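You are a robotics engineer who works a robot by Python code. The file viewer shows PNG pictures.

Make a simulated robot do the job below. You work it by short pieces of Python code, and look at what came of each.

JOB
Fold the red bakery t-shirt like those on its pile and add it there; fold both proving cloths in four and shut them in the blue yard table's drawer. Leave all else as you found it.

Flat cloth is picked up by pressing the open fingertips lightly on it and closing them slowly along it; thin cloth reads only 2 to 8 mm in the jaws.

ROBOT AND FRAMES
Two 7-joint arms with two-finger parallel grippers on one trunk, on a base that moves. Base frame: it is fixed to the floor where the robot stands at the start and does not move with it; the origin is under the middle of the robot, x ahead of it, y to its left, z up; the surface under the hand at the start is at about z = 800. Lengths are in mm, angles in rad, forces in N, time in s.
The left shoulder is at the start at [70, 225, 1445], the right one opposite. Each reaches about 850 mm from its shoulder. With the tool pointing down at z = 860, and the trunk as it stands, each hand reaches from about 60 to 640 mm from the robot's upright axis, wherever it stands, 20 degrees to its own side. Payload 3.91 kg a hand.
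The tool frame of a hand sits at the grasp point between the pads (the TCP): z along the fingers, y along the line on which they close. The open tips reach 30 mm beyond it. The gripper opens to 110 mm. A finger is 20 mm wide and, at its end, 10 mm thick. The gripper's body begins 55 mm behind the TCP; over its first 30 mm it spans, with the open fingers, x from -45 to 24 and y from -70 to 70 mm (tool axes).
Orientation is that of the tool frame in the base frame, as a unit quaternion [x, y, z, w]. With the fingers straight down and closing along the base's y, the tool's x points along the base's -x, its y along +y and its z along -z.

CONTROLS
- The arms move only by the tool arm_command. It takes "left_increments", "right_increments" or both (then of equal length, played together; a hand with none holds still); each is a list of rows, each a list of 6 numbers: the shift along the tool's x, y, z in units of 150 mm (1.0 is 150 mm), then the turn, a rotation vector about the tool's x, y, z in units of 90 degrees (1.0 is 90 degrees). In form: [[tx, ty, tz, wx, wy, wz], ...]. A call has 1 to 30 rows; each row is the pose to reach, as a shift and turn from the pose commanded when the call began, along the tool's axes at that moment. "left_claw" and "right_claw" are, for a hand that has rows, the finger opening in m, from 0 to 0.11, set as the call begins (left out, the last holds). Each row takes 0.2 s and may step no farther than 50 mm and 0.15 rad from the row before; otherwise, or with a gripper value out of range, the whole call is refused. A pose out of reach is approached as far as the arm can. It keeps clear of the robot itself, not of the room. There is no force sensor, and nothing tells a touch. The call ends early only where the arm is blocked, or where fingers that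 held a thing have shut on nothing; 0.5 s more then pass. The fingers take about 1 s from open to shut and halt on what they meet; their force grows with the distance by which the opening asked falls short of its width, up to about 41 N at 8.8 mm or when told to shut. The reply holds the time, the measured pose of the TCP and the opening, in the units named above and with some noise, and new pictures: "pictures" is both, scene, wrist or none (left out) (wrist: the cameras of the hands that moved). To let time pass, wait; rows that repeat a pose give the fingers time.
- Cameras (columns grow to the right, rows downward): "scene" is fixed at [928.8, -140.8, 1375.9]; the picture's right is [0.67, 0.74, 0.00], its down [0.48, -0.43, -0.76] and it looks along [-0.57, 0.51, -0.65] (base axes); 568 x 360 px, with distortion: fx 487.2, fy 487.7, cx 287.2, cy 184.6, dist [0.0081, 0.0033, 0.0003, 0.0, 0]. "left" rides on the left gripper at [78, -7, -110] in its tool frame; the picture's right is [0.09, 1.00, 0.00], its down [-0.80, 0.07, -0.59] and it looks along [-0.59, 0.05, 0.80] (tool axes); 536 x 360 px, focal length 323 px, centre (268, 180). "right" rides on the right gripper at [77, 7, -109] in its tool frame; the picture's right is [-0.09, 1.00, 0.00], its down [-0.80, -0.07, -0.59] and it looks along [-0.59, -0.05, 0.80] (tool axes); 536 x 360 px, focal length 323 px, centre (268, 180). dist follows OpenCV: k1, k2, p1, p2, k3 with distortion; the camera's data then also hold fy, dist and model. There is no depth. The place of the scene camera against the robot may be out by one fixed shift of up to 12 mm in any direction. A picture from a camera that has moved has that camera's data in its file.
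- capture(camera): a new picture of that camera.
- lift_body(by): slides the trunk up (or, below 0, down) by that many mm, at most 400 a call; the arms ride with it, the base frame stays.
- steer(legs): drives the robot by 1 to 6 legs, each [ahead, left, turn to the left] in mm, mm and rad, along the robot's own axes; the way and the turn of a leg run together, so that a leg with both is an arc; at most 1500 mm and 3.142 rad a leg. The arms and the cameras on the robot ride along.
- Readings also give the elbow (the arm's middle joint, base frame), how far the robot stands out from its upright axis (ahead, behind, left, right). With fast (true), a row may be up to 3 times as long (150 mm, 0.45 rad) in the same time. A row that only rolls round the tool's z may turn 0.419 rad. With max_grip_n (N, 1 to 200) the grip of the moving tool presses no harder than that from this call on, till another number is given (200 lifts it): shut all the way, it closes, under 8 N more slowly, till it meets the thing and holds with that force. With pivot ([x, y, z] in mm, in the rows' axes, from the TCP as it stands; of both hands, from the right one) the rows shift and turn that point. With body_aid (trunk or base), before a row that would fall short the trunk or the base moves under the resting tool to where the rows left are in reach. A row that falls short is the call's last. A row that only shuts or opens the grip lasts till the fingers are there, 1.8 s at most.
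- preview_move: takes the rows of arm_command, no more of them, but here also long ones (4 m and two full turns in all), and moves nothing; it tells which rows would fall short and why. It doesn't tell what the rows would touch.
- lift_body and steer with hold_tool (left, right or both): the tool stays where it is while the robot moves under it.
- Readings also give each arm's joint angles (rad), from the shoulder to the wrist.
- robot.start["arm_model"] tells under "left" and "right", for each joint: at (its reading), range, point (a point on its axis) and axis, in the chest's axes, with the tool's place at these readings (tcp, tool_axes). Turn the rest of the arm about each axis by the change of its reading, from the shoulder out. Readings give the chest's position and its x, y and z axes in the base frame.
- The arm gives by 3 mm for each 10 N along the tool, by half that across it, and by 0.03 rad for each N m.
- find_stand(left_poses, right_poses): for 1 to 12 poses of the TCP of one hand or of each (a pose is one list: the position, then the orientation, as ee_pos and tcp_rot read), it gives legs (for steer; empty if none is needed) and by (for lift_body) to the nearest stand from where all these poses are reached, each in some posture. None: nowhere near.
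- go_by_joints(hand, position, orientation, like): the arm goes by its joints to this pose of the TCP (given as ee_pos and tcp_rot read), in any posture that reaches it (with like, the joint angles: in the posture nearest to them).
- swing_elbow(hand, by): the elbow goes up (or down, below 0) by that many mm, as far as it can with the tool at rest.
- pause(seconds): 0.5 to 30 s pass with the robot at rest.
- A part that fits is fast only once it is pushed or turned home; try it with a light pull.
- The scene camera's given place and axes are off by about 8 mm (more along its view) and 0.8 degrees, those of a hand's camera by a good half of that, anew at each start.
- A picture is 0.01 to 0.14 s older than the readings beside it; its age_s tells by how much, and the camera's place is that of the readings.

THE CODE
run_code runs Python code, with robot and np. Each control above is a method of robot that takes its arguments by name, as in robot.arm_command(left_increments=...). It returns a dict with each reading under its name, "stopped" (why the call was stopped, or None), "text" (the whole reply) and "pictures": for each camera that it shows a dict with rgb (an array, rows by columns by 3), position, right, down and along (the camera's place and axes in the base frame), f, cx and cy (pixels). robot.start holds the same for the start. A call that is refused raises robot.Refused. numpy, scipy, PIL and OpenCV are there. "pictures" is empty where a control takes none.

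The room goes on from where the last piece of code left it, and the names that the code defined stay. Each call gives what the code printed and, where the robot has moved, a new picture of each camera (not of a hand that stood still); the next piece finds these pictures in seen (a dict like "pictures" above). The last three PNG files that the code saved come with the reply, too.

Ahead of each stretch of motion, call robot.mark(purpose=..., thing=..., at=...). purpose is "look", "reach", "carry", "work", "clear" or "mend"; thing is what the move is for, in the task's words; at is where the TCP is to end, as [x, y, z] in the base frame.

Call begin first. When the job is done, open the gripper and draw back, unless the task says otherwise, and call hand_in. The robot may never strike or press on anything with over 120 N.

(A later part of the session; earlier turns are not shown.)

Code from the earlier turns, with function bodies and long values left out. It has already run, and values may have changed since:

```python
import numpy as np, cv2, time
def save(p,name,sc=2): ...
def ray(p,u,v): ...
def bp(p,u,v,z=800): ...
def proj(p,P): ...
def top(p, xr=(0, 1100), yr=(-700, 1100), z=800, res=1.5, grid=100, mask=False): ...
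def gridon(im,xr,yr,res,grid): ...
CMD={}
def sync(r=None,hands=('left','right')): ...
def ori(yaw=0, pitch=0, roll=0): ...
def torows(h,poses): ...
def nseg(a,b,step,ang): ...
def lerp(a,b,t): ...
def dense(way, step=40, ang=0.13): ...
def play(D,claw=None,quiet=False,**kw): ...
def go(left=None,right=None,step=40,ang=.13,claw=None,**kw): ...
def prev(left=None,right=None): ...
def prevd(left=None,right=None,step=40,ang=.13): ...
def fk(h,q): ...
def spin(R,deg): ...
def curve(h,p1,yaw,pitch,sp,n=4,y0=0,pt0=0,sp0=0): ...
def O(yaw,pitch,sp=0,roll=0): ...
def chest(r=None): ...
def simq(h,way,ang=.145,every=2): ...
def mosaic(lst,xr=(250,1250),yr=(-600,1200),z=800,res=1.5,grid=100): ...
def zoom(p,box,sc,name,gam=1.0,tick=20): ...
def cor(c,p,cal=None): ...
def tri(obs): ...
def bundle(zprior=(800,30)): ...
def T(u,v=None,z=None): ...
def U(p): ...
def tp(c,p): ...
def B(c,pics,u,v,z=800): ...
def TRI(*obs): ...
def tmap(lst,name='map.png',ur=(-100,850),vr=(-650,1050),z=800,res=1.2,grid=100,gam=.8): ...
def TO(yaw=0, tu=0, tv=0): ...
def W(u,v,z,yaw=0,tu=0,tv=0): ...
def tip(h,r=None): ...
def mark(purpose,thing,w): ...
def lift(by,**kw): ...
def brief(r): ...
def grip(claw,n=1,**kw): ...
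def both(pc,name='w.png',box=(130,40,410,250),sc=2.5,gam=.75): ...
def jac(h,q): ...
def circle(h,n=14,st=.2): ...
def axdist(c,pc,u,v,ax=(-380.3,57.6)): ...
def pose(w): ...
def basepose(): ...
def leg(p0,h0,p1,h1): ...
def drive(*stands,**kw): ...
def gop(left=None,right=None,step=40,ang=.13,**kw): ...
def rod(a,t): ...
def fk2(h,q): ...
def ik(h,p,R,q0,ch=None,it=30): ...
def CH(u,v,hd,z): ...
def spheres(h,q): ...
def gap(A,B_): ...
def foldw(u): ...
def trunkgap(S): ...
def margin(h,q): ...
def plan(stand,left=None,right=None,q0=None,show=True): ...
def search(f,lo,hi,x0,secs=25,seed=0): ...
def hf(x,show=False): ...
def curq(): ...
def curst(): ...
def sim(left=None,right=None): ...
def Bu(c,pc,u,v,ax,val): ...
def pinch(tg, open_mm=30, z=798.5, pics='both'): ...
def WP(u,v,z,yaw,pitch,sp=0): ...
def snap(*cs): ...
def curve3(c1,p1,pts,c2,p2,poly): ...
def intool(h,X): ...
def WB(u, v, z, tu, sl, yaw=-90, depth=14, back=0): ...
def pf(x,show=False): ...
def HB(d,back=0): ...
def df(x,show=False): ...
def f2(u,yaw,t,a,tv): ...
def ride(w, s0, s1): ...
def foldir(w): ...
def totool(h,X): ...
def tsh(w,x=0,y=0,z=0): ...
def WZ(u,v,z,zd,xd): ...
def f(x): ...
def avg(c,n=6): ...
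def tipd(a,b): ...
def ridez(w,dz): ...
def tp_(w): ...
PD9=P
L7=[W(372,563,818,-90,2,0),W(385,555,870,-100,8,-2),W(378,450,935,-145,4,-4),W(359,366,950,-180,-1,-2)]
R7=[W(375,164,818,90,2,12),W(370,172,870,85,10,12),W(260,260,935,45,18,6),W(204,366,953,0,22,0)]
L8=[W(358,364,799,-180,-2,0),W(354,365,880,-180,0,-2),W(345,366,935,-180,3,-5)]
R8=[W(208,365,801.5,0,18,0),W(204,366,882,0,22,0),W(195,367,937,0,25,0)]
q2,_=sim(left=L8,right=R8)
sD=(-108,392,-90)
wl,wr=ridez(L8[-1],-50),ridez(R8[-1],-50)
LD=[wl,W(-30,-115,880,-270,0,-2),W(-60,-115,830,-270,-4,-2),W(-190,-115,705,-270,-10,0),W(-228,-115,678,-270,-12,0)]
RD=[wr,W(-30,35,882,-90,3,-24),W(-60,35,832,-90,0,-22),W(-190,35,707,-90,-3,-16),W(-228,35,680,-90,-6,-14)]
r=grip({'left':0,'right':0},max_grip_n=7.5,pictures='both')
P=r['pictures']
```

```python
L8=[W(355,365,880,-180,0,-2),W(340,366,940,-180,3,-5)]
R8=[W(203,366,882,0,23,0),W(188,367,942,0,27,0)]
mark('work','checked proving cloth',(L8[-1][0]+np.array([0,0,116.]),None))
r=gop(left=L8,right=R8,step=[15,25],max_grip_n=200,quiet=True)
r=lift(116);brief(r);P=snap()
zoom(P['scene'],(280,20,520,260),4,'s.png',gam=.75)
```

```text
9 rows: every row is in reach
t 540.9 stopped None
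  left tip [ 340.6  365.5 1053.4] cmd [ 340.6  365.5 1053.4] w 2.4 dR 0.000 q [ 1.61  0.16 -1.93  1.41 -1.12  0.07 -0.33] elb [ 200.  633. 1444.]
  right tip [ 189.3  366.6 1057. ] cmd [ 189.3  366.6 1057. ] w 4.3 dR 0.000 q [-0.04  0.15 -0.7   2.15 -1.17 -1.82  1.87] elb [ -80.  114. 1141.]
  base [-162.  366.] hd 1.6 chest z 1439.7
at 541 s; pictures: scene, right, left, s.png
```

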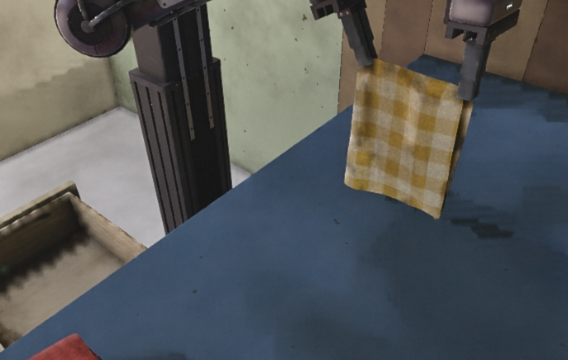

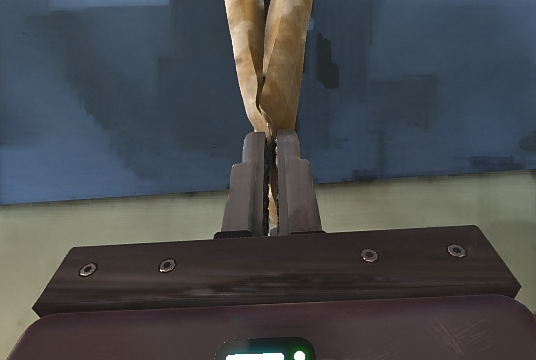

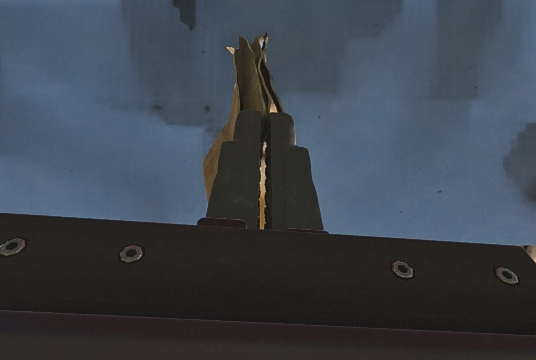

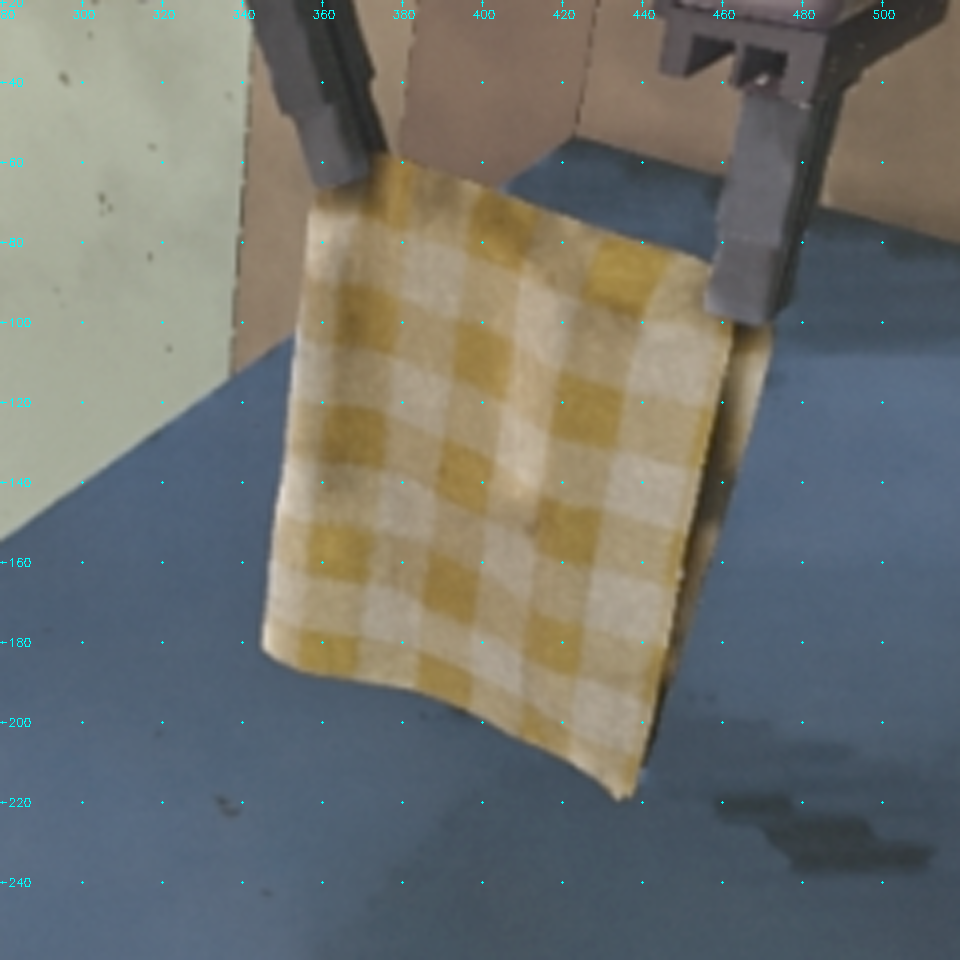

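```python
print(B('left',P,204,166,860),B('left',P,226,48,860))
s0=curst()[:3];sD=(-135,378,-86)
wl,wr=ridez(CMD['left'],-165),ridez(CMD['right'],-165);print(tp_(wl),tp_(wr))
LD=[W(-45,-121,868,-270,0,-3),W(-75,-121,820,-270,-3,-3),W(-195,-121,703,-270,-9,-3),W(-232,-121,677,-270,-12,-3)]
RD=[W(-45,30,870,-90,0,-25),W(-75,30,822,-90,0,-23),W(-195,30,705,-90,-4,-18),W(-232,30,679,-90,-8,-16)]
for sD,cz in (((-135,378,-86),1275),((-135,378,-88),1255),((-150,378,-86),1255)):
    wl,wr=ridez(CMD['left'],cz-1440),ridez(CMD['right'],cz-1440);print(tp_(wl),tp_(wr))
    plan((*sD,cz),[wl]+LD,[wr]+RD,curq());
```

```text
[199.1 410.4 860. ] [333.1 386.5 860. ]
[-115. -124.  888.] [-120.   27.  892.]
[-115. -124.  888.] [-120.   27.  892.]
0 l [ 1.6  0.2 -1.9  1.4 -1.1  0.1 -0.4] e0.00 elb[ 140   30 1280] | r [-0.   0.1 -0.7  2.1 -1.2 -1.8  1.9] e0.00 elb[-380  280  980] gap 110 trunk 50 joint 38
1 l [ 1.6  0.3 -2.   1.4 -1.1  0.  -0.4] e0.00 elb[ 170   40 1280] | r [ 0.2  0.  -0.9  1.8 -1.1 -1.8  2. ] e0.00 elb[-340  240  980] gap 105 trunk 45 joint 34
2 l [ 1.5  0.2 -2.   1.3 -1.   0.  -0.5] e0.00 elb[ 150   30 1250] | r [ 0.2  0.2 -0.9  1.8 -1.1 -1.7  2.2] e0.00 elb[-380  220  990] gap 101 trunk 63 joint 70
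3 l [ 1.2 -0.2 -2.1  0.7 -0.8  0.1 -0.6] e0.00 elb[  20   60 1150] | r [ 0.6  0.6 -1.4  1.7 -0.8 -1.2  2.3] e0.00 elb[-490  140 1050] gap 92 trunk 26 joint 23
4 l [ 1.1 -0.4 -2.4  0.4 -0.6  0.3 -0.4] e0.02 elb[ -20   90 1130] | r [ 0.6  0.6 -1.5  1.7 -0.8 -1.1  2.3] e0.00 elb[-490  150 1050] gap 73 trunk 10 joint -2
[-132. -125.  868.] [-132.   26.  872.]
0 l [ 1.6  0.2 -1.9  1.4 -1.1  0.1 -0.4] e0.00 elb[ 130   20 1260] | r [-0.   0.1 -0.7  2.1 -1.2 -1.8  1.9] e0.00 elb[-390  290  960] gap 110 trunk 50 joint 38
1 l [ 1.7  0.3 -2.   1.5 -1.1  0.1 -0.4] e0.00 elb[ 180   30 1270] | r [ 0.1 -0.1 -0.9  1.9 -1.1 -1.9  1.9] e0.00 elb[-320  250  960] gap 105 trunk 33 joint 24
2 l [ 1.5  0.3 -2.   1.4 -1.   0.  -0.4] e0.00 elb[ 160   30 1240] | r [ 0.2  0.1 -0.9  1.8 -1.1 -1.7  2. ] e0.00 elb[-370  240  960] gap 101 trunk 57 joint 57
3 l [ 1.2 -0.1 -2.1  0.8 -0.8  0.1 -0.5] e0.00 elb[  40   40 1150] | r [ 0.5  0.5 -1.3  1.8 -0.9 -1.2  2.2] e0.00 elb[-490  170 1020] gap 92 trunk 35 joint 39
4 l [ 1.1 -0.3 -2.1  0.6 -0.8  0.2 -0.6] e0.00 elb[   0   70 1120] | r [ 0.5  0.6 -1.3  1.7 -0.9 -1.2  2.2] e0.00 elb[-500  170 1020] gap 87 trunk 21 joint 17
[-130. -124.  868.] [-135.   27.  872.]
0 l [ 1.6  0.2 -1.9  1.4 -1.1  0.1 -0.4] e0.00 elb[ 130   30 1260] | r [-0.   0.1 -0.7  2.1 -1.2 -1.8  1.9] e0.00 elb[-400  280  960] gap 110 trunk 50 joint 38
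1 l [ 1.7  0.3 -2.   1.5 -1.1  0.1 -0.5] e0.00 elb[ 170   40 1270] | r [ 0.1 -0.1 -0.9  1.8 -1.1 -1.9  2. ] e0.00 elb[-330  240  960] gap 105 trunk 31 joint 22
2 l [ 1.5  0.2 -2.   1.4 -1.   0.  -0.5] e0.00 elb[ 150   40 1240] | r [ 0.2  0.1 -0.9  1.8 -1.1 -1.7  2.1] e0.00 elb[-370  230  960] gap 101 trunk 56 joint 54
3 l [ 1.2 -0.1 -2.1  0.8 -0.8  0.1 -0.5] e0.00 elb[  40   50 1150] | r [ 0.5  0.5 -1.3  1.7 -1.  -1.3  2.3] e0.00 elb[-490  160 1010] gap 92 trunk 35 joint 38
4 l [ 1.1 -0.3 -2.1  0.6 -0.8  0.2 -0.6] e0.00 elb[ -10   70 1120] | r [ 0.5  0.5 -1.3  1.7 -0.9 -1.2  2.2] e0.00 elb[-500  160 1020] gap 86 trunk 21 joint 16
at 541 s; pictures: none, as the robot has not moved
```

```python
LD=[W(-62,-121,852,-270,0,-3),W(-95,-121,808,-270,-3,-3),W(-198,-121,703,-270,-10,-5),W(-234,-121,677,-270,-15,-6)]
RD=[W(-66,30,854,-90,0,-25),W(-95,30,810,-90,0,-23),W(-198,30,705,-90,-6,-19),W(-234,30,679,-90,-11,-17)]
for sD,cz in (((-135,374,-80),1260),((-112,376,-83),1260)):
    wl,wr=ridez(CMD['left'],cz-1440),ridez(CMD['right'],cz-1440);print(tp_(wl),tp_(wr))
    plan((*sD,cz),[wl]+LD,[wr]+RD,curq());
```

```text
[ -62. -124.  873.] [-83.  26. 877.]
0 l [ 1.6  0.2 -1.9  1.4 -1.1  0.1 -0.4] e0.00 elb[ 180   60 1260] | r [-0.   0.1 -0.7  2.1 -1.2 -1.8  1.9] e0.00 elb[-370  250  960] gap 110 trunk 50 joint 38
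1 l [ 1.6  0.1 -2.   1.3 -1.1  0.1 -0.5] e0.00 elb[ 150   50 1260] | r [ 0.1  0.1 -0.8  2.  -1.1 -1.8  2. ] e0.00 elb[-360  240  960] gap 105 trunk 54 joint 32
2 l [ 1.5 -0.  -2.   1.2 -1.   0.1 -0.5] e0.00 elb[ 130   50 1230] | r [ 0.1  0.3 -0.8  1.9 -1.2 -1.7  2.2] e0.00 elb[-400  220  970] gap 101 trunk 47 joint 57
3 l [ 1.2 -0.3 -2.2  0.6 -0.8  0.1 -0.6] e0.00 elb[  20   80 1140] | r [ 0.4  0.6 -1.3  1.8 -0.9 -1.3  2.4] e0.00 elb[-490  130 1030] gap 82 trunk 16 joint 7
4 l [ 0.8 -0.4 -1.1  0.3 -0.7 -0.5 -1.6] e0.00 elb[   0  130 1080] | r [ 0.4  0.6 -1.3  1.7 -0.9 -1.2  2.4] e0.00 elb[-490  130 1040] gap 73 trunk 0 joint -24
[ -65. -125.  873.] [-78.  26. 877.]
0 l [ 1.6  0.2 -1.9  1.4 -1.1  0.1 -0.4] e0.00 elb[ 180   40 1260] | r [-0.   0.1 -0.7  2.1 -1.2 -1.8  1.9] e0.00 elb[-350  270  960] gap 110 trunk 50 joint 38
1 l [ 1.6  0.1 -2.   1.3 -1.1  0.1 -0.4] e0.00 elb[ 160   40 1260] | r [ 0.   0.1 -0.8  2.  -1.1 -1.8  2. ] e0.00 elb[-350  250  960] gap 105 trunk 55 joint 38
2 l [ 1.5 -0.  -2.   1.2 -1.   0.1 -0.5] e0.00 elb[ 130   40 1230] | r [ 0.1  0.3 -0.8  2.  -1.2 -1.6  2.1] e0.00 elb[-390  230  970] gap 101 trunk 48 joint 58
3 l [ 1.2 -0.4 -2.2  0.6 -0.8  0.1 -0.6] e0.00 elb[  30   80 1140] | r [ 0.5  0.7 -1.4  1.8 -0.9 -1.2  2.3] e0.00 elb[-480  140 1040] gap 87 trunk 16 joint 6
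4 l [ 0.8 -0.4 -1.   0.3 -0.7 -0.6 -1.7] e0.00 elb[  10  120 1080] | r [ 0.5  0.7 -1.4  1.7 -0.9 -1.2  2.3] e0.00 elb[-490  140 1040] gap 79 trunk 0 joint -25
at 541 s; pictures: none, as the robot has not moved
```

```python
LD=[W(-55,-121,862,-270,0,-3),W(-85,-121,815,-270,-3,-3),W(-197,-121,703,-270,-9,-3),W(-232,-121,677,-270,-12,-3)]
RD=[W(-55,30,864,-90,0,-25),W(-85,30,817,-90,0,-23),W(-197,30,705,-90,-5,-18),W(-232,30,679,-90,-9,-16)]
mark('carry','checked proving cloth',RD[-1])
r=drive((-138,378,-87.5));P=snap()
wl,wr=[(CMD[h][0]-np.array([0,0,185.]),CMD[h][1]) for h in('left','right')]
plan((*curst()[:3],curst()[3]-185),[wl]+LD,[wr]+RD,curq());
```

```text
t 545.2 stopped None
  left tip [-122.1 -119.3 1054.4] cmd [-122.1 -119.3 1054.4] w 2.4 dR 0.000 q [ 1.61  0.17 -1.93  1.42 -1.12  0.06 -0.33] elb [ 142.   31. 1444.]
  right tip [-126.9   32.  1057.2] cmd [-126.9   32.  1057.2] w 4.1 dR 0.000 q [-0.04  0.15 -0.69  2.15 -1.17 -1.82  1.87] elb [-389.  291. 1141.]
  base [-134.  385.] hd -86.4 chest z 1439.7
0 l [ 1.6  0.1 -1.9  1.4 -1.1  0.1 -0.4] e0.00 elb[ 140   40 1260] | r [-0.   0.1 -0.7  2.1 -1.2 -1.8  1.8] e0.00 elb[-390  290  960] gap 109 trunk 52 joint 41
1 l [ 1.6  0.2 -2.   1.4 -1.1  0.1 -0.4] e0.00 elb[ 170   40 1270] | r [ 0.1 -0.  -0.8  1.9 -1.1 -1.9  1.9] e0.00 elb[-330  260  960] gap 105 trunk 42 joint 29
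2 l [ 1.5  0.2 -2.   1.3 -1.   0.  -0.5] e0.00 elb[ 140   40 1230] | r [ 0.2  0.1 -0.8  1.9 -1.1 -1.7  2.1] e0.00 elb[-380  240  960] gap 101 trunk 61 joint 62
3 l [ 1.2 -0.2 -2.1  0.7 -0.8  0.1 -0.6] e0.00 elb[  30   60 1140] | r [ 0.4  0.5 -1.3  1.8 -1.  -1.2  2.2] e0.00 elb[-490  180 1020] gap 91 trunk 28 joint 27
4 l [ 1.1 -0.4 -2.2  0.4 -0.8  0.3 -0.6] e0.00 elb[ -20   90 1120] | r [ 0.5  0.6 -1.3  1.7 -0.9 -1.2  2.2] e0.00 elb[-490  170 1020] gap 76 trunk 9 joint -11
at 545 s; pictures: scene, right, left
```

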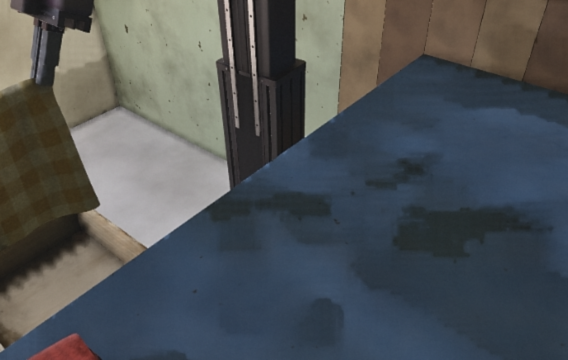

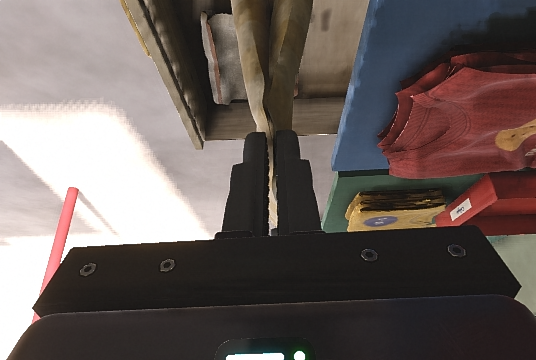

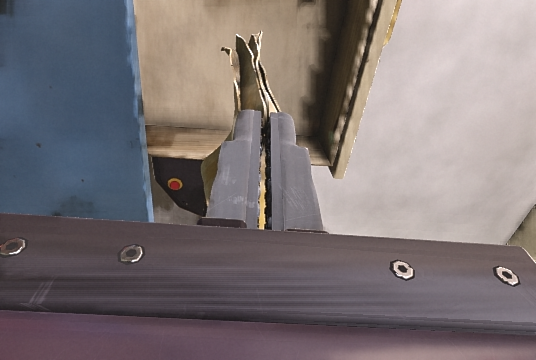

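```python
mark('carry','checked proving cloth',RD[-1])
r=lift(-188)
LD[-2]=W(-197,-120,703,-270,-8,-6);LD[-1]=W(-232,-119,678,-270,-10,-7)
RD[-2]=W(-197,31,705,-90,-5,-19);RD[-1]=W(-232,31,680,-90,-9,-18)
sim(left=LD,right=RD)
r=gop(left=LD,right=RD,step=18,pictures='both');P=r['pictures']
```

```text
0 l [ 1.6  0.2 -1.9  1.4 -1.1  0.1 -0.3] e0.00 elb[ 140   40 1260] | r [-0.   0.1 -0.7  2.1 -1.2 -1.8  1.8] e0.00 elb[-390  290  950] gap 109 trunk 51 joint 41
1 l [ 1.6  0.2 -2.   1.4 -1.1  0.1 -0.4] e0.00 elb[ 170   40 1260] | r [ 0.1 -0.  -0.8  1.9 -1.1 -1.9  1.9] e0.00 elb[-330  260  960] gap 105 trunk 41 joint 28
2 l [ 1.5  0.2 -2.   1.3 -1.   0.  -0.5] e0.00 elb[ 150   40 1230] | r [ 0.1  0.1 -0.8  1.9 -1.1 -1.7  2. ] e0.00 elb[-380  250  960] gap 101 trunk 61 joint 60
3 l [ 1.2 -0.2 -2.1  0.8 -0.8  0.  -0.5] e0.00 elb[  40   60 1150] | r [ 0.5  0.6 -1.3  1.8 -0.9 -1.3  2.3] e0.00 elb[-490  170 1020] gap 86 trunk 31 joint 31
4 l [ 1.1 -0.3 -2.2  0.6 -0.8  0.1 -0.6] e0.00 elb[   0   80 1120] | r [ 0.5  0.6 -1.4  1.7 -0.9 -1.2  2.2] e0.00 elb[-500  170 1030] gap 77 trunk 18 joint 11
21 rows: every row is in reach
t 553.9 stopped None
  left tip [-233.4 -119.8  677.1] cmd [-232. -119.  678.] w 2.4 dR 0.007 q [ 1.12 -0.31 -2.12  0.62 -0.78  0.04 -0.57] elb [   1.   73. 1120.]
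  right tip [-222.7   32.3  688.3] cmd [-232.   31.  680.] w 4.1 dR 0.044 q [ 0.44  0.61 -1.31  1.77 -0.87 -1.23  2.2 ] elb [-505.  173. 1022.]
  base [-134.  385.] hd -86.4 chest z 1251.9
at 554 s; pictures: scene, right, left
```

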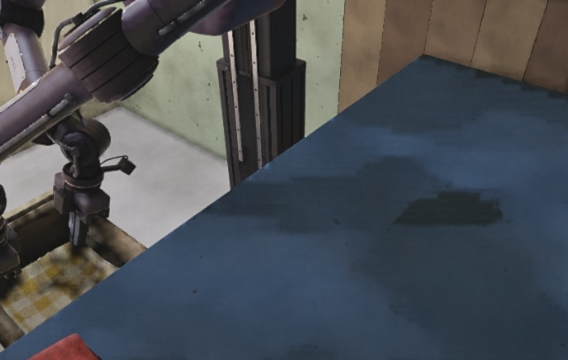

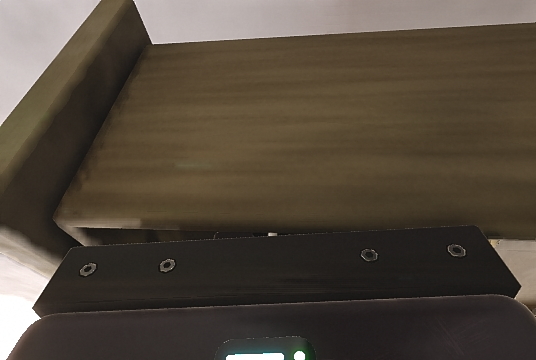

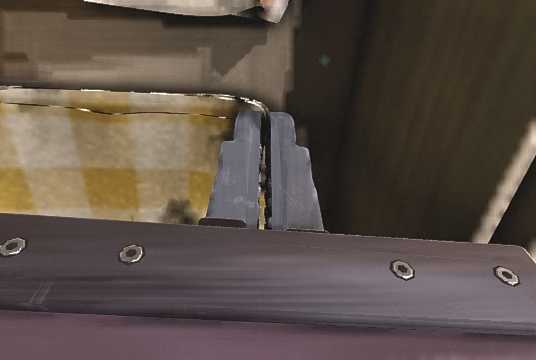

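```python
mark('clear','checked proving cloth',W(-224,31,900,-90,-9,-18))
r=play({'right':[W(-224,29,695,-90,-8,-17)],'left':[CMD['left']]},{'left':.022,'right':.022})
r=lift(195);brief(r);P=snap();P['scene']=avg('scene');PD10=P
zoom(P['left'],(0,0,400,240),3,'l.png',gam=.7)
zoom(P['scene'],(0,160,200,360),5,'s.png',gam=.7)
tmap([('left',P)],'m.png',ur=(-320,40),vr=(-200,110),z=668,res=.4,grid=50,gam=.7)
```

```text
t 555.3 stopped None
  left tip [-232.9 -119.6  677.2] cmd [-232. -119.  678.] w 22.4 dR 0.007 q [ 1.13 -0.29 -2.11  0.65 -0.78  0.03 -0.56] elb [   7.   70. 1122.]
  right tip [-224.6   28.3  694.6] cmd [-224.   29.  695.] w 21.9 dR 0.004 q [ 0.41  0.57 -1.23  1.76 -1.   -1.27  2.25] elb [-497.  176. 1015.]
  base [-134.  385.] hd -86.4 chest z 1251.8
t 558.3 stopped None
  left tip [-233.6 -120.5  869.8] cmd [-233.6 -120.5  869.8] w 22.4 dR 0.000 q [ 1.14 -0.3  -2.14  0.66 -0.77  0.05 -0.54] elb [   6.   69. 1317.]
  right tip [-225.6   27.5  886.9] cmd [-225.6   27.5  886.9] w 21.9 dR 0.000 q [ 0.41  0.58 -1.23  1.76 -1.   -1.27  2.25] elb [-497.  176. 1207.]
  base [-134.  385.] hd -86.4 chest z 1444.2
at 558 s; pictures: scene, right, left, l.png, s.png, m.png
```

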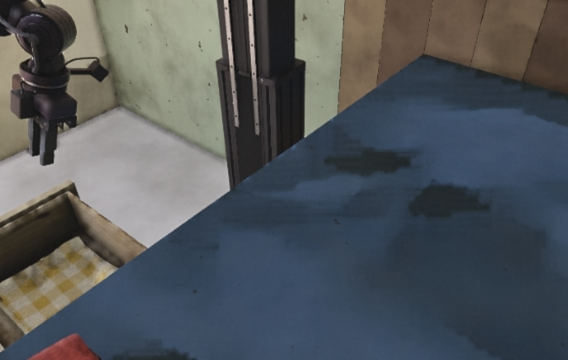

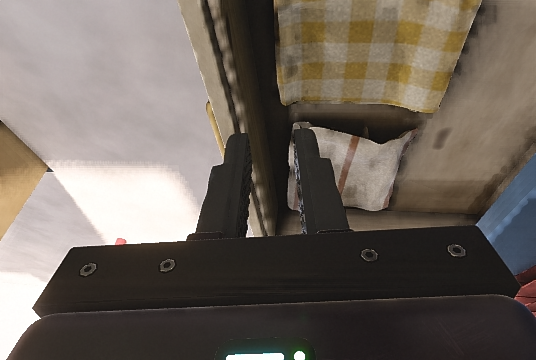

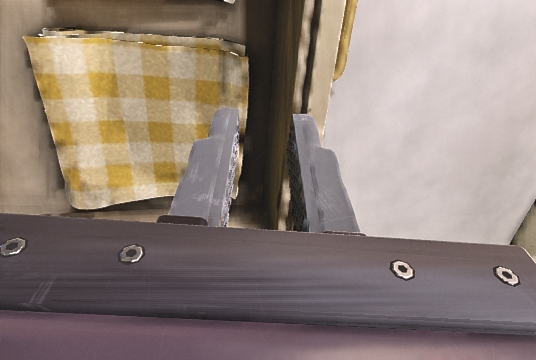

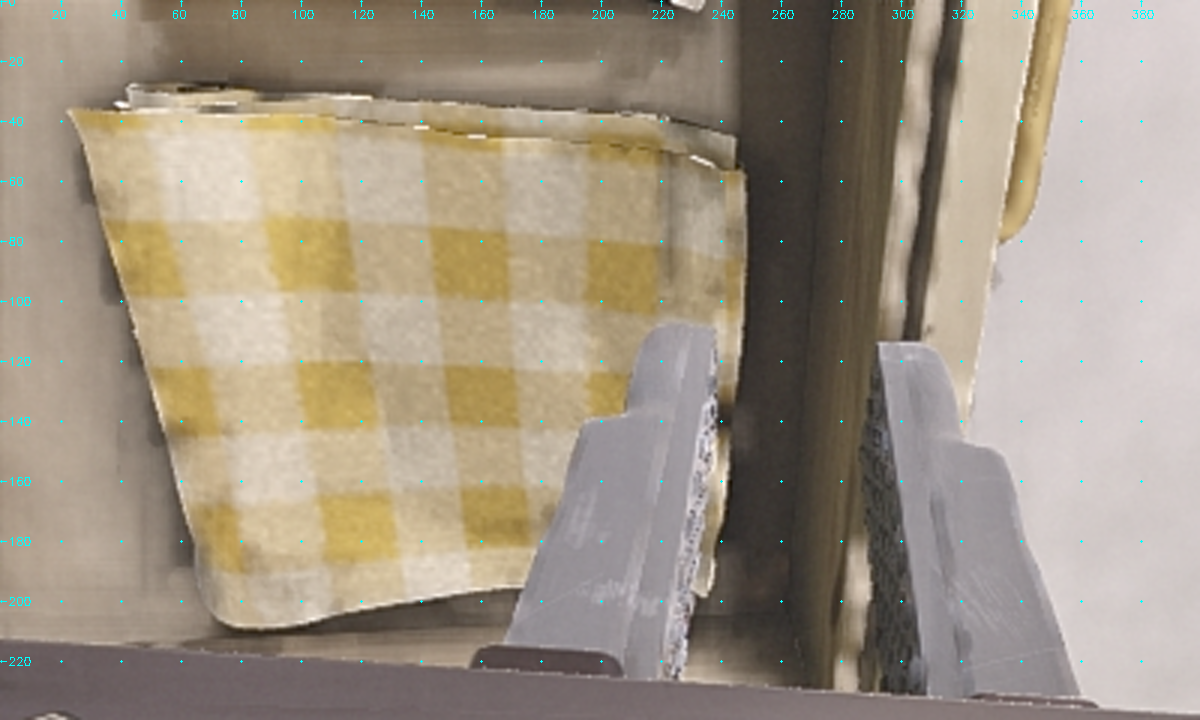

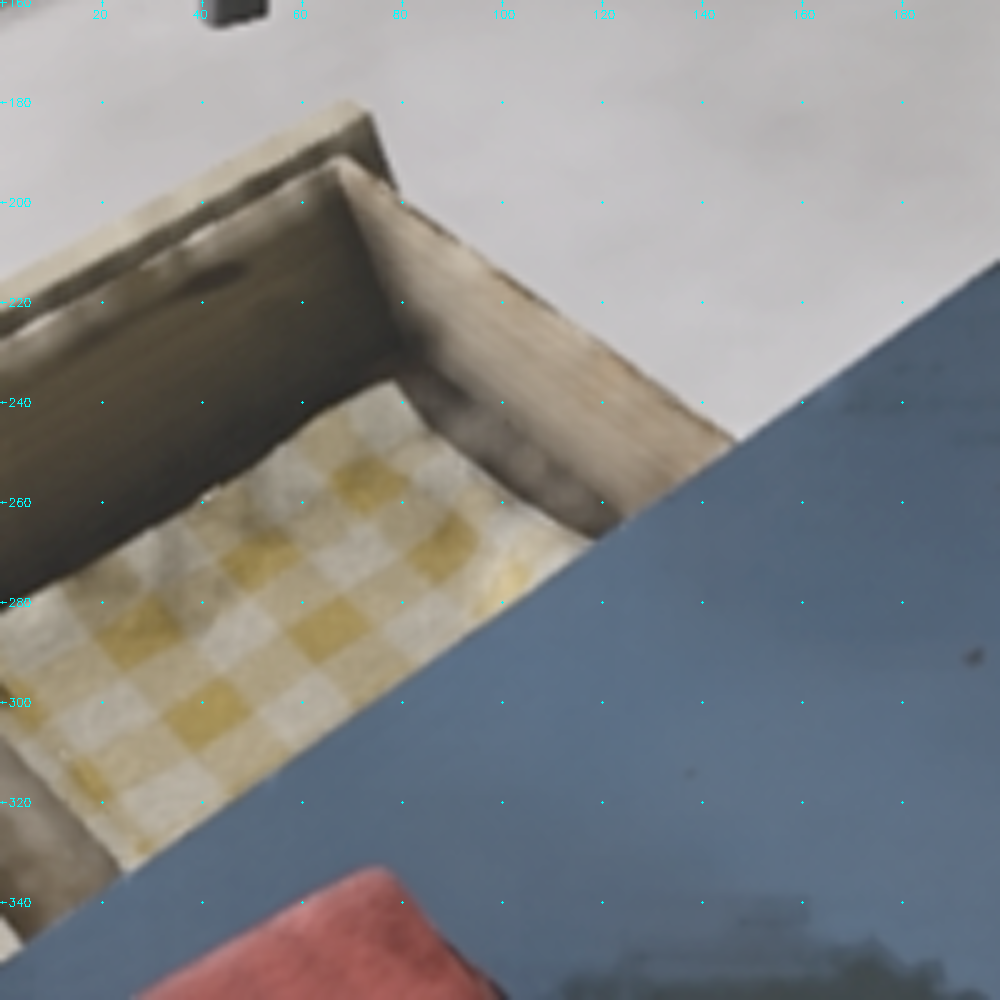

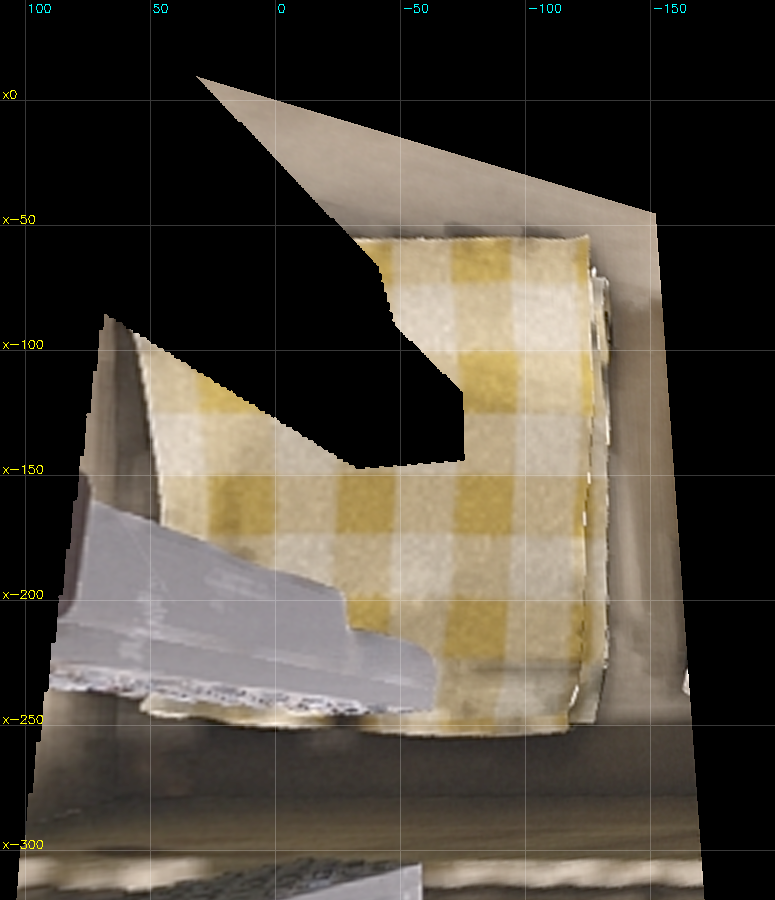

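```python
P['right']=avg('right',5)
zoom(P['right'],(265,70,465,230),6,'r.png',gam=.6,tick=10)
for a in [(121,181),(150,192),(178,187),(236,185),(113,176)]:
    for b in [(416,129),(385,143),(356,136),(300,122),(410,140)]:
        X,e=TRI(('left',PD9,*a),('right',P,*b))
        if e<6:print(a,b,X,round(e,1))
print(TRI(('left',P,236,198),('scene',P,78,236)),TRI(('left',P,24,36),('right',P,434,112)),TRI(('left',P,248,57),('right',P,282,105)))
```

```text
(121, 181) (416, 129) [ -76.1 -168.4  673.3] 0.4
(121, 181) (410, 140) [ -81.5 -177.7  684.9] 0.8
(150, 192) (385, 143) [-116.5 -169.8  698.2] 0.4
(178, 187) (356, 136) [-151.1 -168.6  687.4] 1.7
(236, 185) (300, 122) [-226.8 -157.7  672. ] 1.2
(113, 176) (416, 129) [ -70.2 -174.2  668.7] 2.7
(113, 176) (410, 140) [ -76.  -183.5  680.7] 4.0
(array([-243.4,   45.7,  675.7]), np.float64(1.5)) (array([ -65.3, -128.2,  686.3]), np.float64(2.3)) (array([-250.1, -119.2,  682.2]), np.float64(0.5))
at 558 s; pictures: r.png
```

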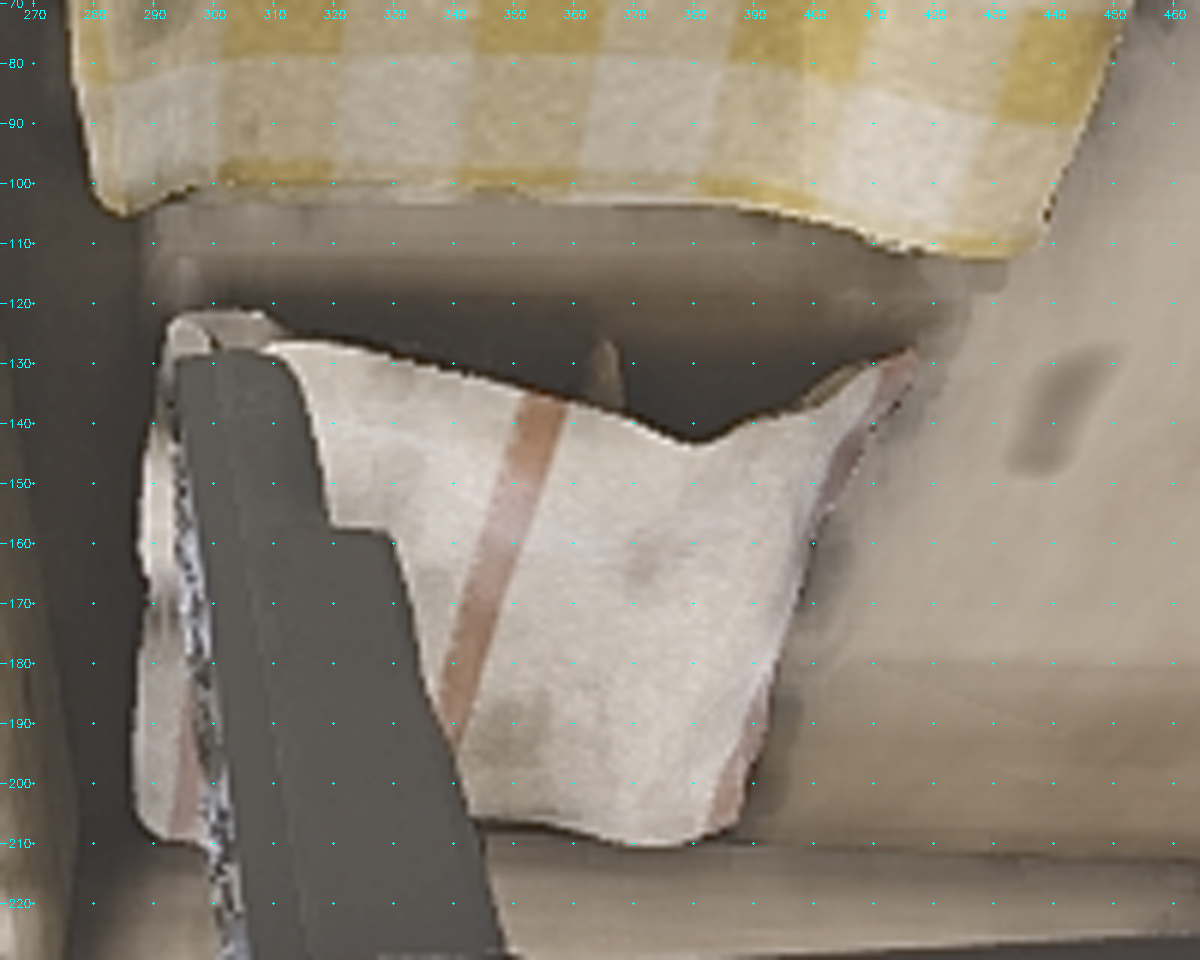

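```python
w=W(-165,50,850,-90,0,4)
sim(right=[w],left=[CMD['left']])
mark('look','checked proving cloth',w)
r=gop(right=[w],step=30,pictures='wrist');P={'right':avg('right',6)};PD11=P
zoom(P['right'],(130,0,430,200),4,'r.png',gam=.55,tick=10)
```

```text
0 l [ 1.1 -0.3 -2.2  0.5 -0.8  0.1 -0.6] e0.00 elb[ -10   80 1310] | r [ 0.4  0.6 -1.2  1.7 -1.  -1.2  2.2] e0.00 elb[-500  180 1210] gap 65 trunk 16 joint 8
1 l [ 1.1 -0.3 -2.2  0.5 -0.8  0.1 -0.6] e0.00 elb[ -10   80 1310] | r [ 0.4  0.3 -1.   1.4 -1.3 -1.   2.2] e0.00 elb[-420  180 1180] gap 1 trunk 16 joint 8
4 rows: every row is in reach
t 559.7 stopped None
  left tip [-233.6 -119.8  870.1] cmd [-233.6 -120.5  869.8] w 22.4 dR 0.002 q [ 1.14 -0.3  -2.14  0.66 -0.77  0.04 -0.53] elb [   6.   69. 1317.]
  right tip [-164.1   50.4  850.7] cmd [-165.   50.  850.] w 21.9 dR 0.008 q [ 0.37  0.3  -0.97  1.4  -1.31 -1.03  2.23] elb [-423.  178. 1177.]
  base [-134.  385.] hd -86.4 chest z 1444.3
at 560 s; pictures: scene, right, r.png
```

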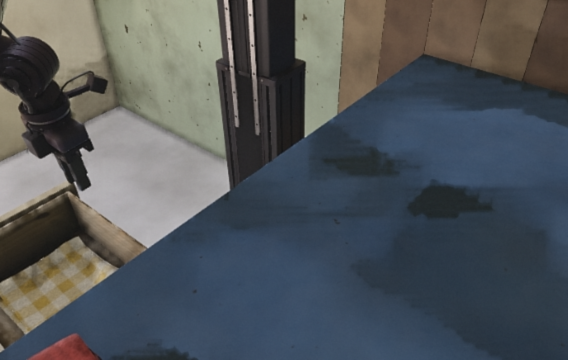

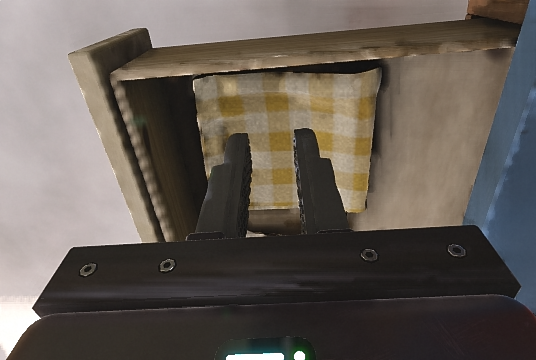

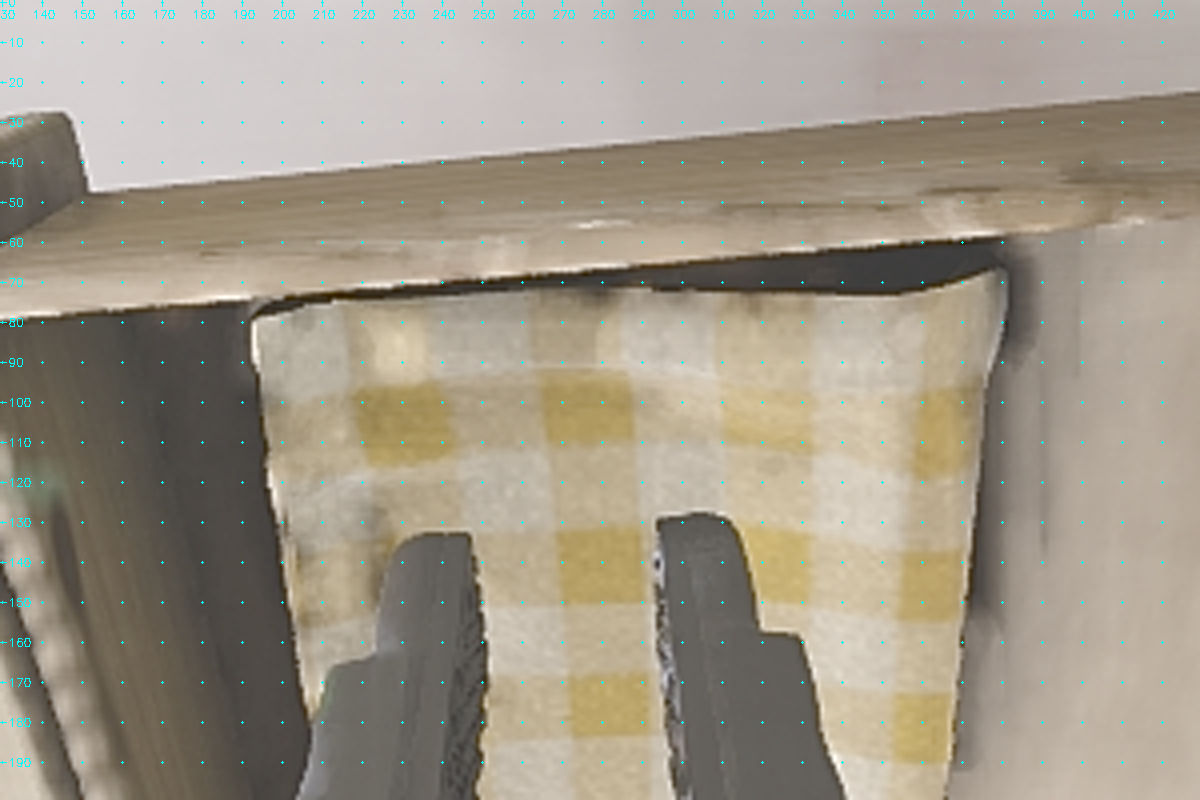

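```python
Pl={'left':avg('left',8)}
zoom(Pl['left'],(10,10,140,70),9,'l.png',gam=.8,tick=10)
zoom(Pl['left'],(130,15,260,75),9,'l2.png',gam=.8,tick=10)
for a,b in [((66,190),(380,67)),((80,209),(355,73)),((133,201),(310,72)),((236,198),(193,80)),((24,36),(364,210)),((42,30),(360,212))]:
    print(a,b,TRI(('left',Pl,*a),('right',PD11,*b)))
zoom(PD11['right'],(300,170,400,240),10,'r.png',gam=.6,tick=10)
```

```text
(66, 190) (380, 67) (array([-53.6,  37.9, 661.5]), np.float64(2.1))
(80, 209) (355, 73) (array([-81.6,  41.6, 695.4]), np.float64(7.2))
(133, 201) (310, 72) (array([-127.1,   43.6,  681.2]), np.float64(1.6))
(236, 198) (193, 80) (array([-243.7,   45. ,  681.3]), np.float64(0.5))
(24, 36) (364, 210) (array([ -63.8, -127.2,  684.9]), np.float64(1.3))
(42, 30) (360, 212) (array([ -71.7, -132.3,  679.8]), np.float64(5.2))
at 560 s; pictures: l.png, l2.png, r.png
```

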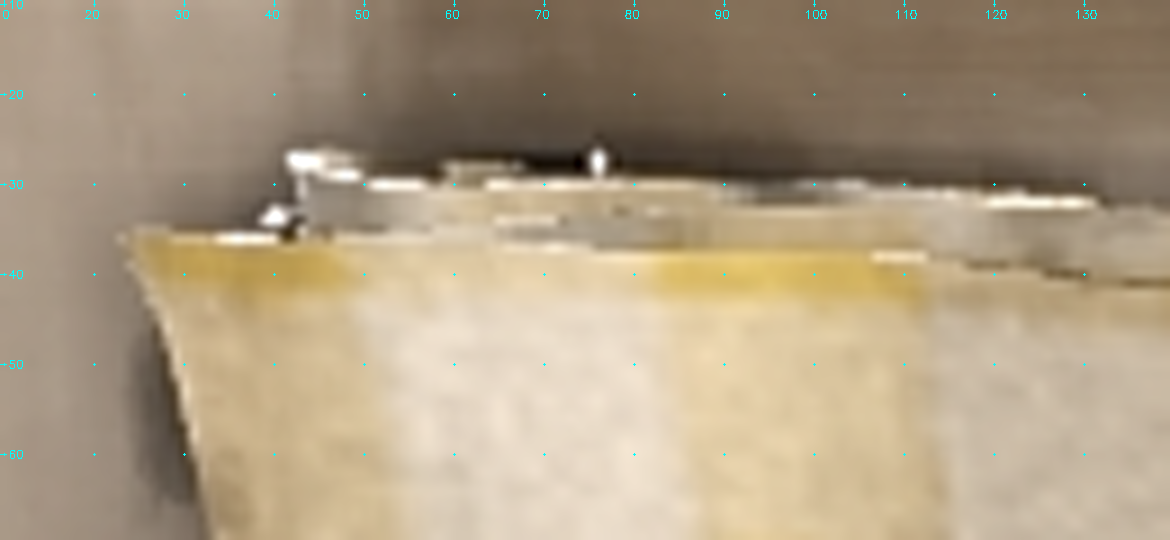

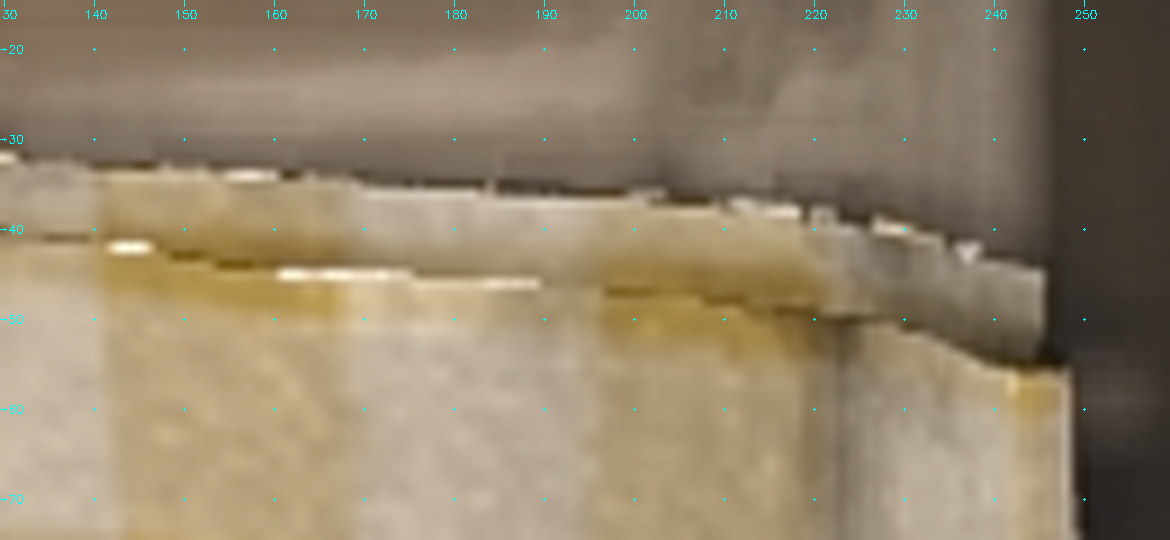

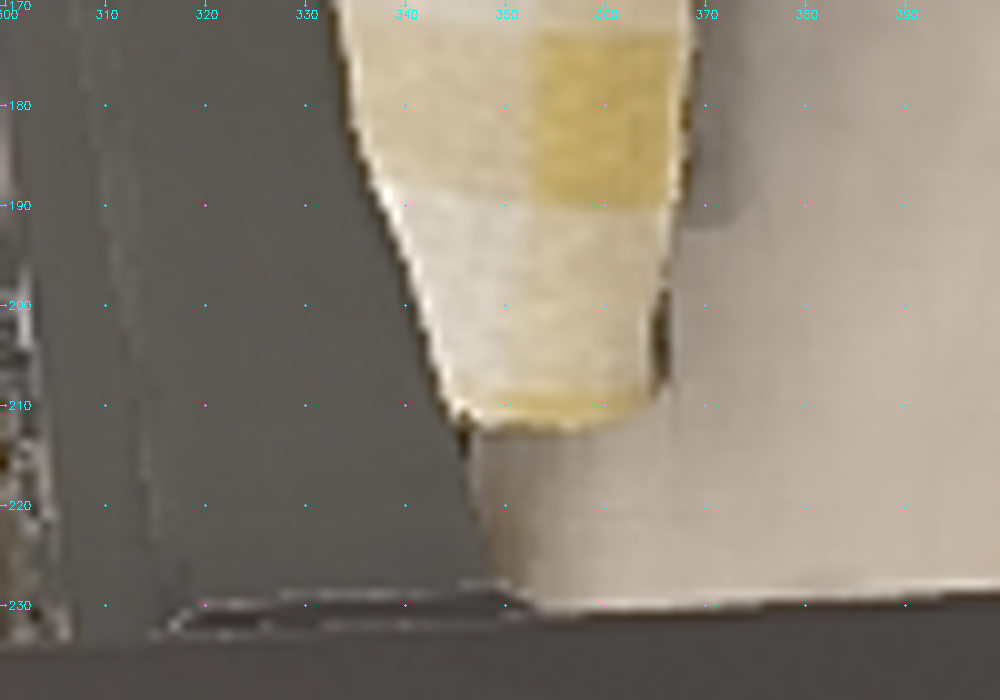

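```python
sA=curst()[:3];sD=(-145,125,-90);cz=1205;dz=curst()[3]-cz
La=W(-218,-368,720,-270,-22,0);Ra=W(-210,-182,722,-90,-22,-16)
def back(w):
    w=ride(w,sD,sA);return (w[0]+np.array([0,0,dz]),w[1])
print(tp_(back(La)),tp_(back(Ra)))
q3,wm=sim(left=[back(La)],right=[back(Ra)]);prevd(left=[back(La)],right=[back(Ra)])
LD=[La,W(-238,-368,672,-270,-22,0),W(-150,-367,800,-270,-10,-2),W(-45,-366,835,-270,0,-3),W(-35,-366,815,-270,0,-3),W(-100,-366,795,-270,-5,-3),W(-205,-366,700,-270,-10,0),W(-235,-366,680,-270,-14,0)]
RD=[Ra,W(-230,-182,674,-90,-22,-16),W(-148,-181,802,-90,-8,-24),W(-45,-180,837,-90,0,-28),W(-35,-180,817,-90,0,-28),W(-100,-180,797,-90,-3,-26),W(-205,-180,702,-90,-8,-20),W(-235,-180,682,-90,-12,-18)]
plan((*sD,cz),LD,RD,q3);
```

```text
[-177. -112.  959.] [-180.   75.  961.]
0 l [ 1.1 -0.3 -2.2  0.5 -0.8  0.1 -0.6] e0.00 elb[ -10   80 1310] | r [ 0.4  0.3 -1.   1.4 -1.3 -1.   2.2] e0.00 elb[-420  180 1180] gap 1 trunk 16 joint 8
1 l [ 1.3  0.2 -1.9  1.2 -0.8  0.1 -0.5] e0.00 elb[ 140   50 1360] | r [ 1.   0.3 -1.8  1.7 -1.5 -0.9  3. ] e0.26 elb[-410   60 1270] gap 26 trunk 35 joint 0
5 rows: every row is in reach
0 l [ 1.3  0.2 -1.9  1.2 -0.8  0.1 -0.5] e0.00 elb[ 110 -230 1130] | r [ 1.   0.3 -1.8  1.7 -1.5 -0.9  3. ] e0.26 elb[-440 -180 1030] gap 77 trunk 61 joint 0
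1 l [ 1.2  0.  -2.   1.  -0.7  0.1 -0.5] e0.00 elb[  70 -220 1100] | r [ 0.8  0.3 -1.8  1.6 -1.5 -1.   3. ] e0.15 elb[-430 -160 1000] gap 87 trunk 50 joint 0
2 l [ 1.5  0.3 -1.9  1.5 -1.   0.  -0.4] e0.00 elb[ 140 -230 1190] | r [ 0.8  0.4 -1.6  2.  -1.5 -1.1  3. ] e0.28 elb[-470 -160 1020] gap 93 trunk 59 joint 0
3 l [ 1.7  0.4 -2.   1.6 -1.2  0.  -0.4] e0.00 elb[ 190 -220 1230] | r [ 0.1 -0.1 -1.   1.9 -1.1 -2.   2. ] e0.29 elb[-340   10  910] gap 115 trunk 19 joint 0
4 l [ 1.6  0.5 -2.   1.6 -1.2  0.  -0.4] e0.00 elb[ 190 -220 1220] | r [ 0.2 -0.  -1.1  1.8 -1.1 -1.9  2.1] e0.00 elb[-340    0  910] gap 146 trunk 21 joint 18
5 l [ 1.6  0.3 -2.   1.5 -1.1  0.  -0.4] e0.00 elb[ 160 -230 1200] | r [ 0.1  0.1 -1.   2.  -1.1 -1.9  2. ] e0.00 elb[-380   30  910] gap 142 trunk 32 joint 22
6 l [ 1.3 -0.  -2.   1.  -0.9  0.1 -0.5] e0.00 elb[  60 -230 1130] | r [ 0.2  0.4 -1.   1.9 -1.2 -1.6  2.2] e0.00 elb[-480    0  930] gap 136 trunk 48 joint 49
7 l [ 1.3 -0.1 -2.   0.9 -0.8  0.1 -0.5] e0.00 elb[  40 -220 1110] | r [ 0.1  0.4 -1.   1.9 -1.2 -1.6  2.2] e0.00 elb[-490   10  930] gap 130 trunk 42 joint 50
at 560 s; pictures: scene
```

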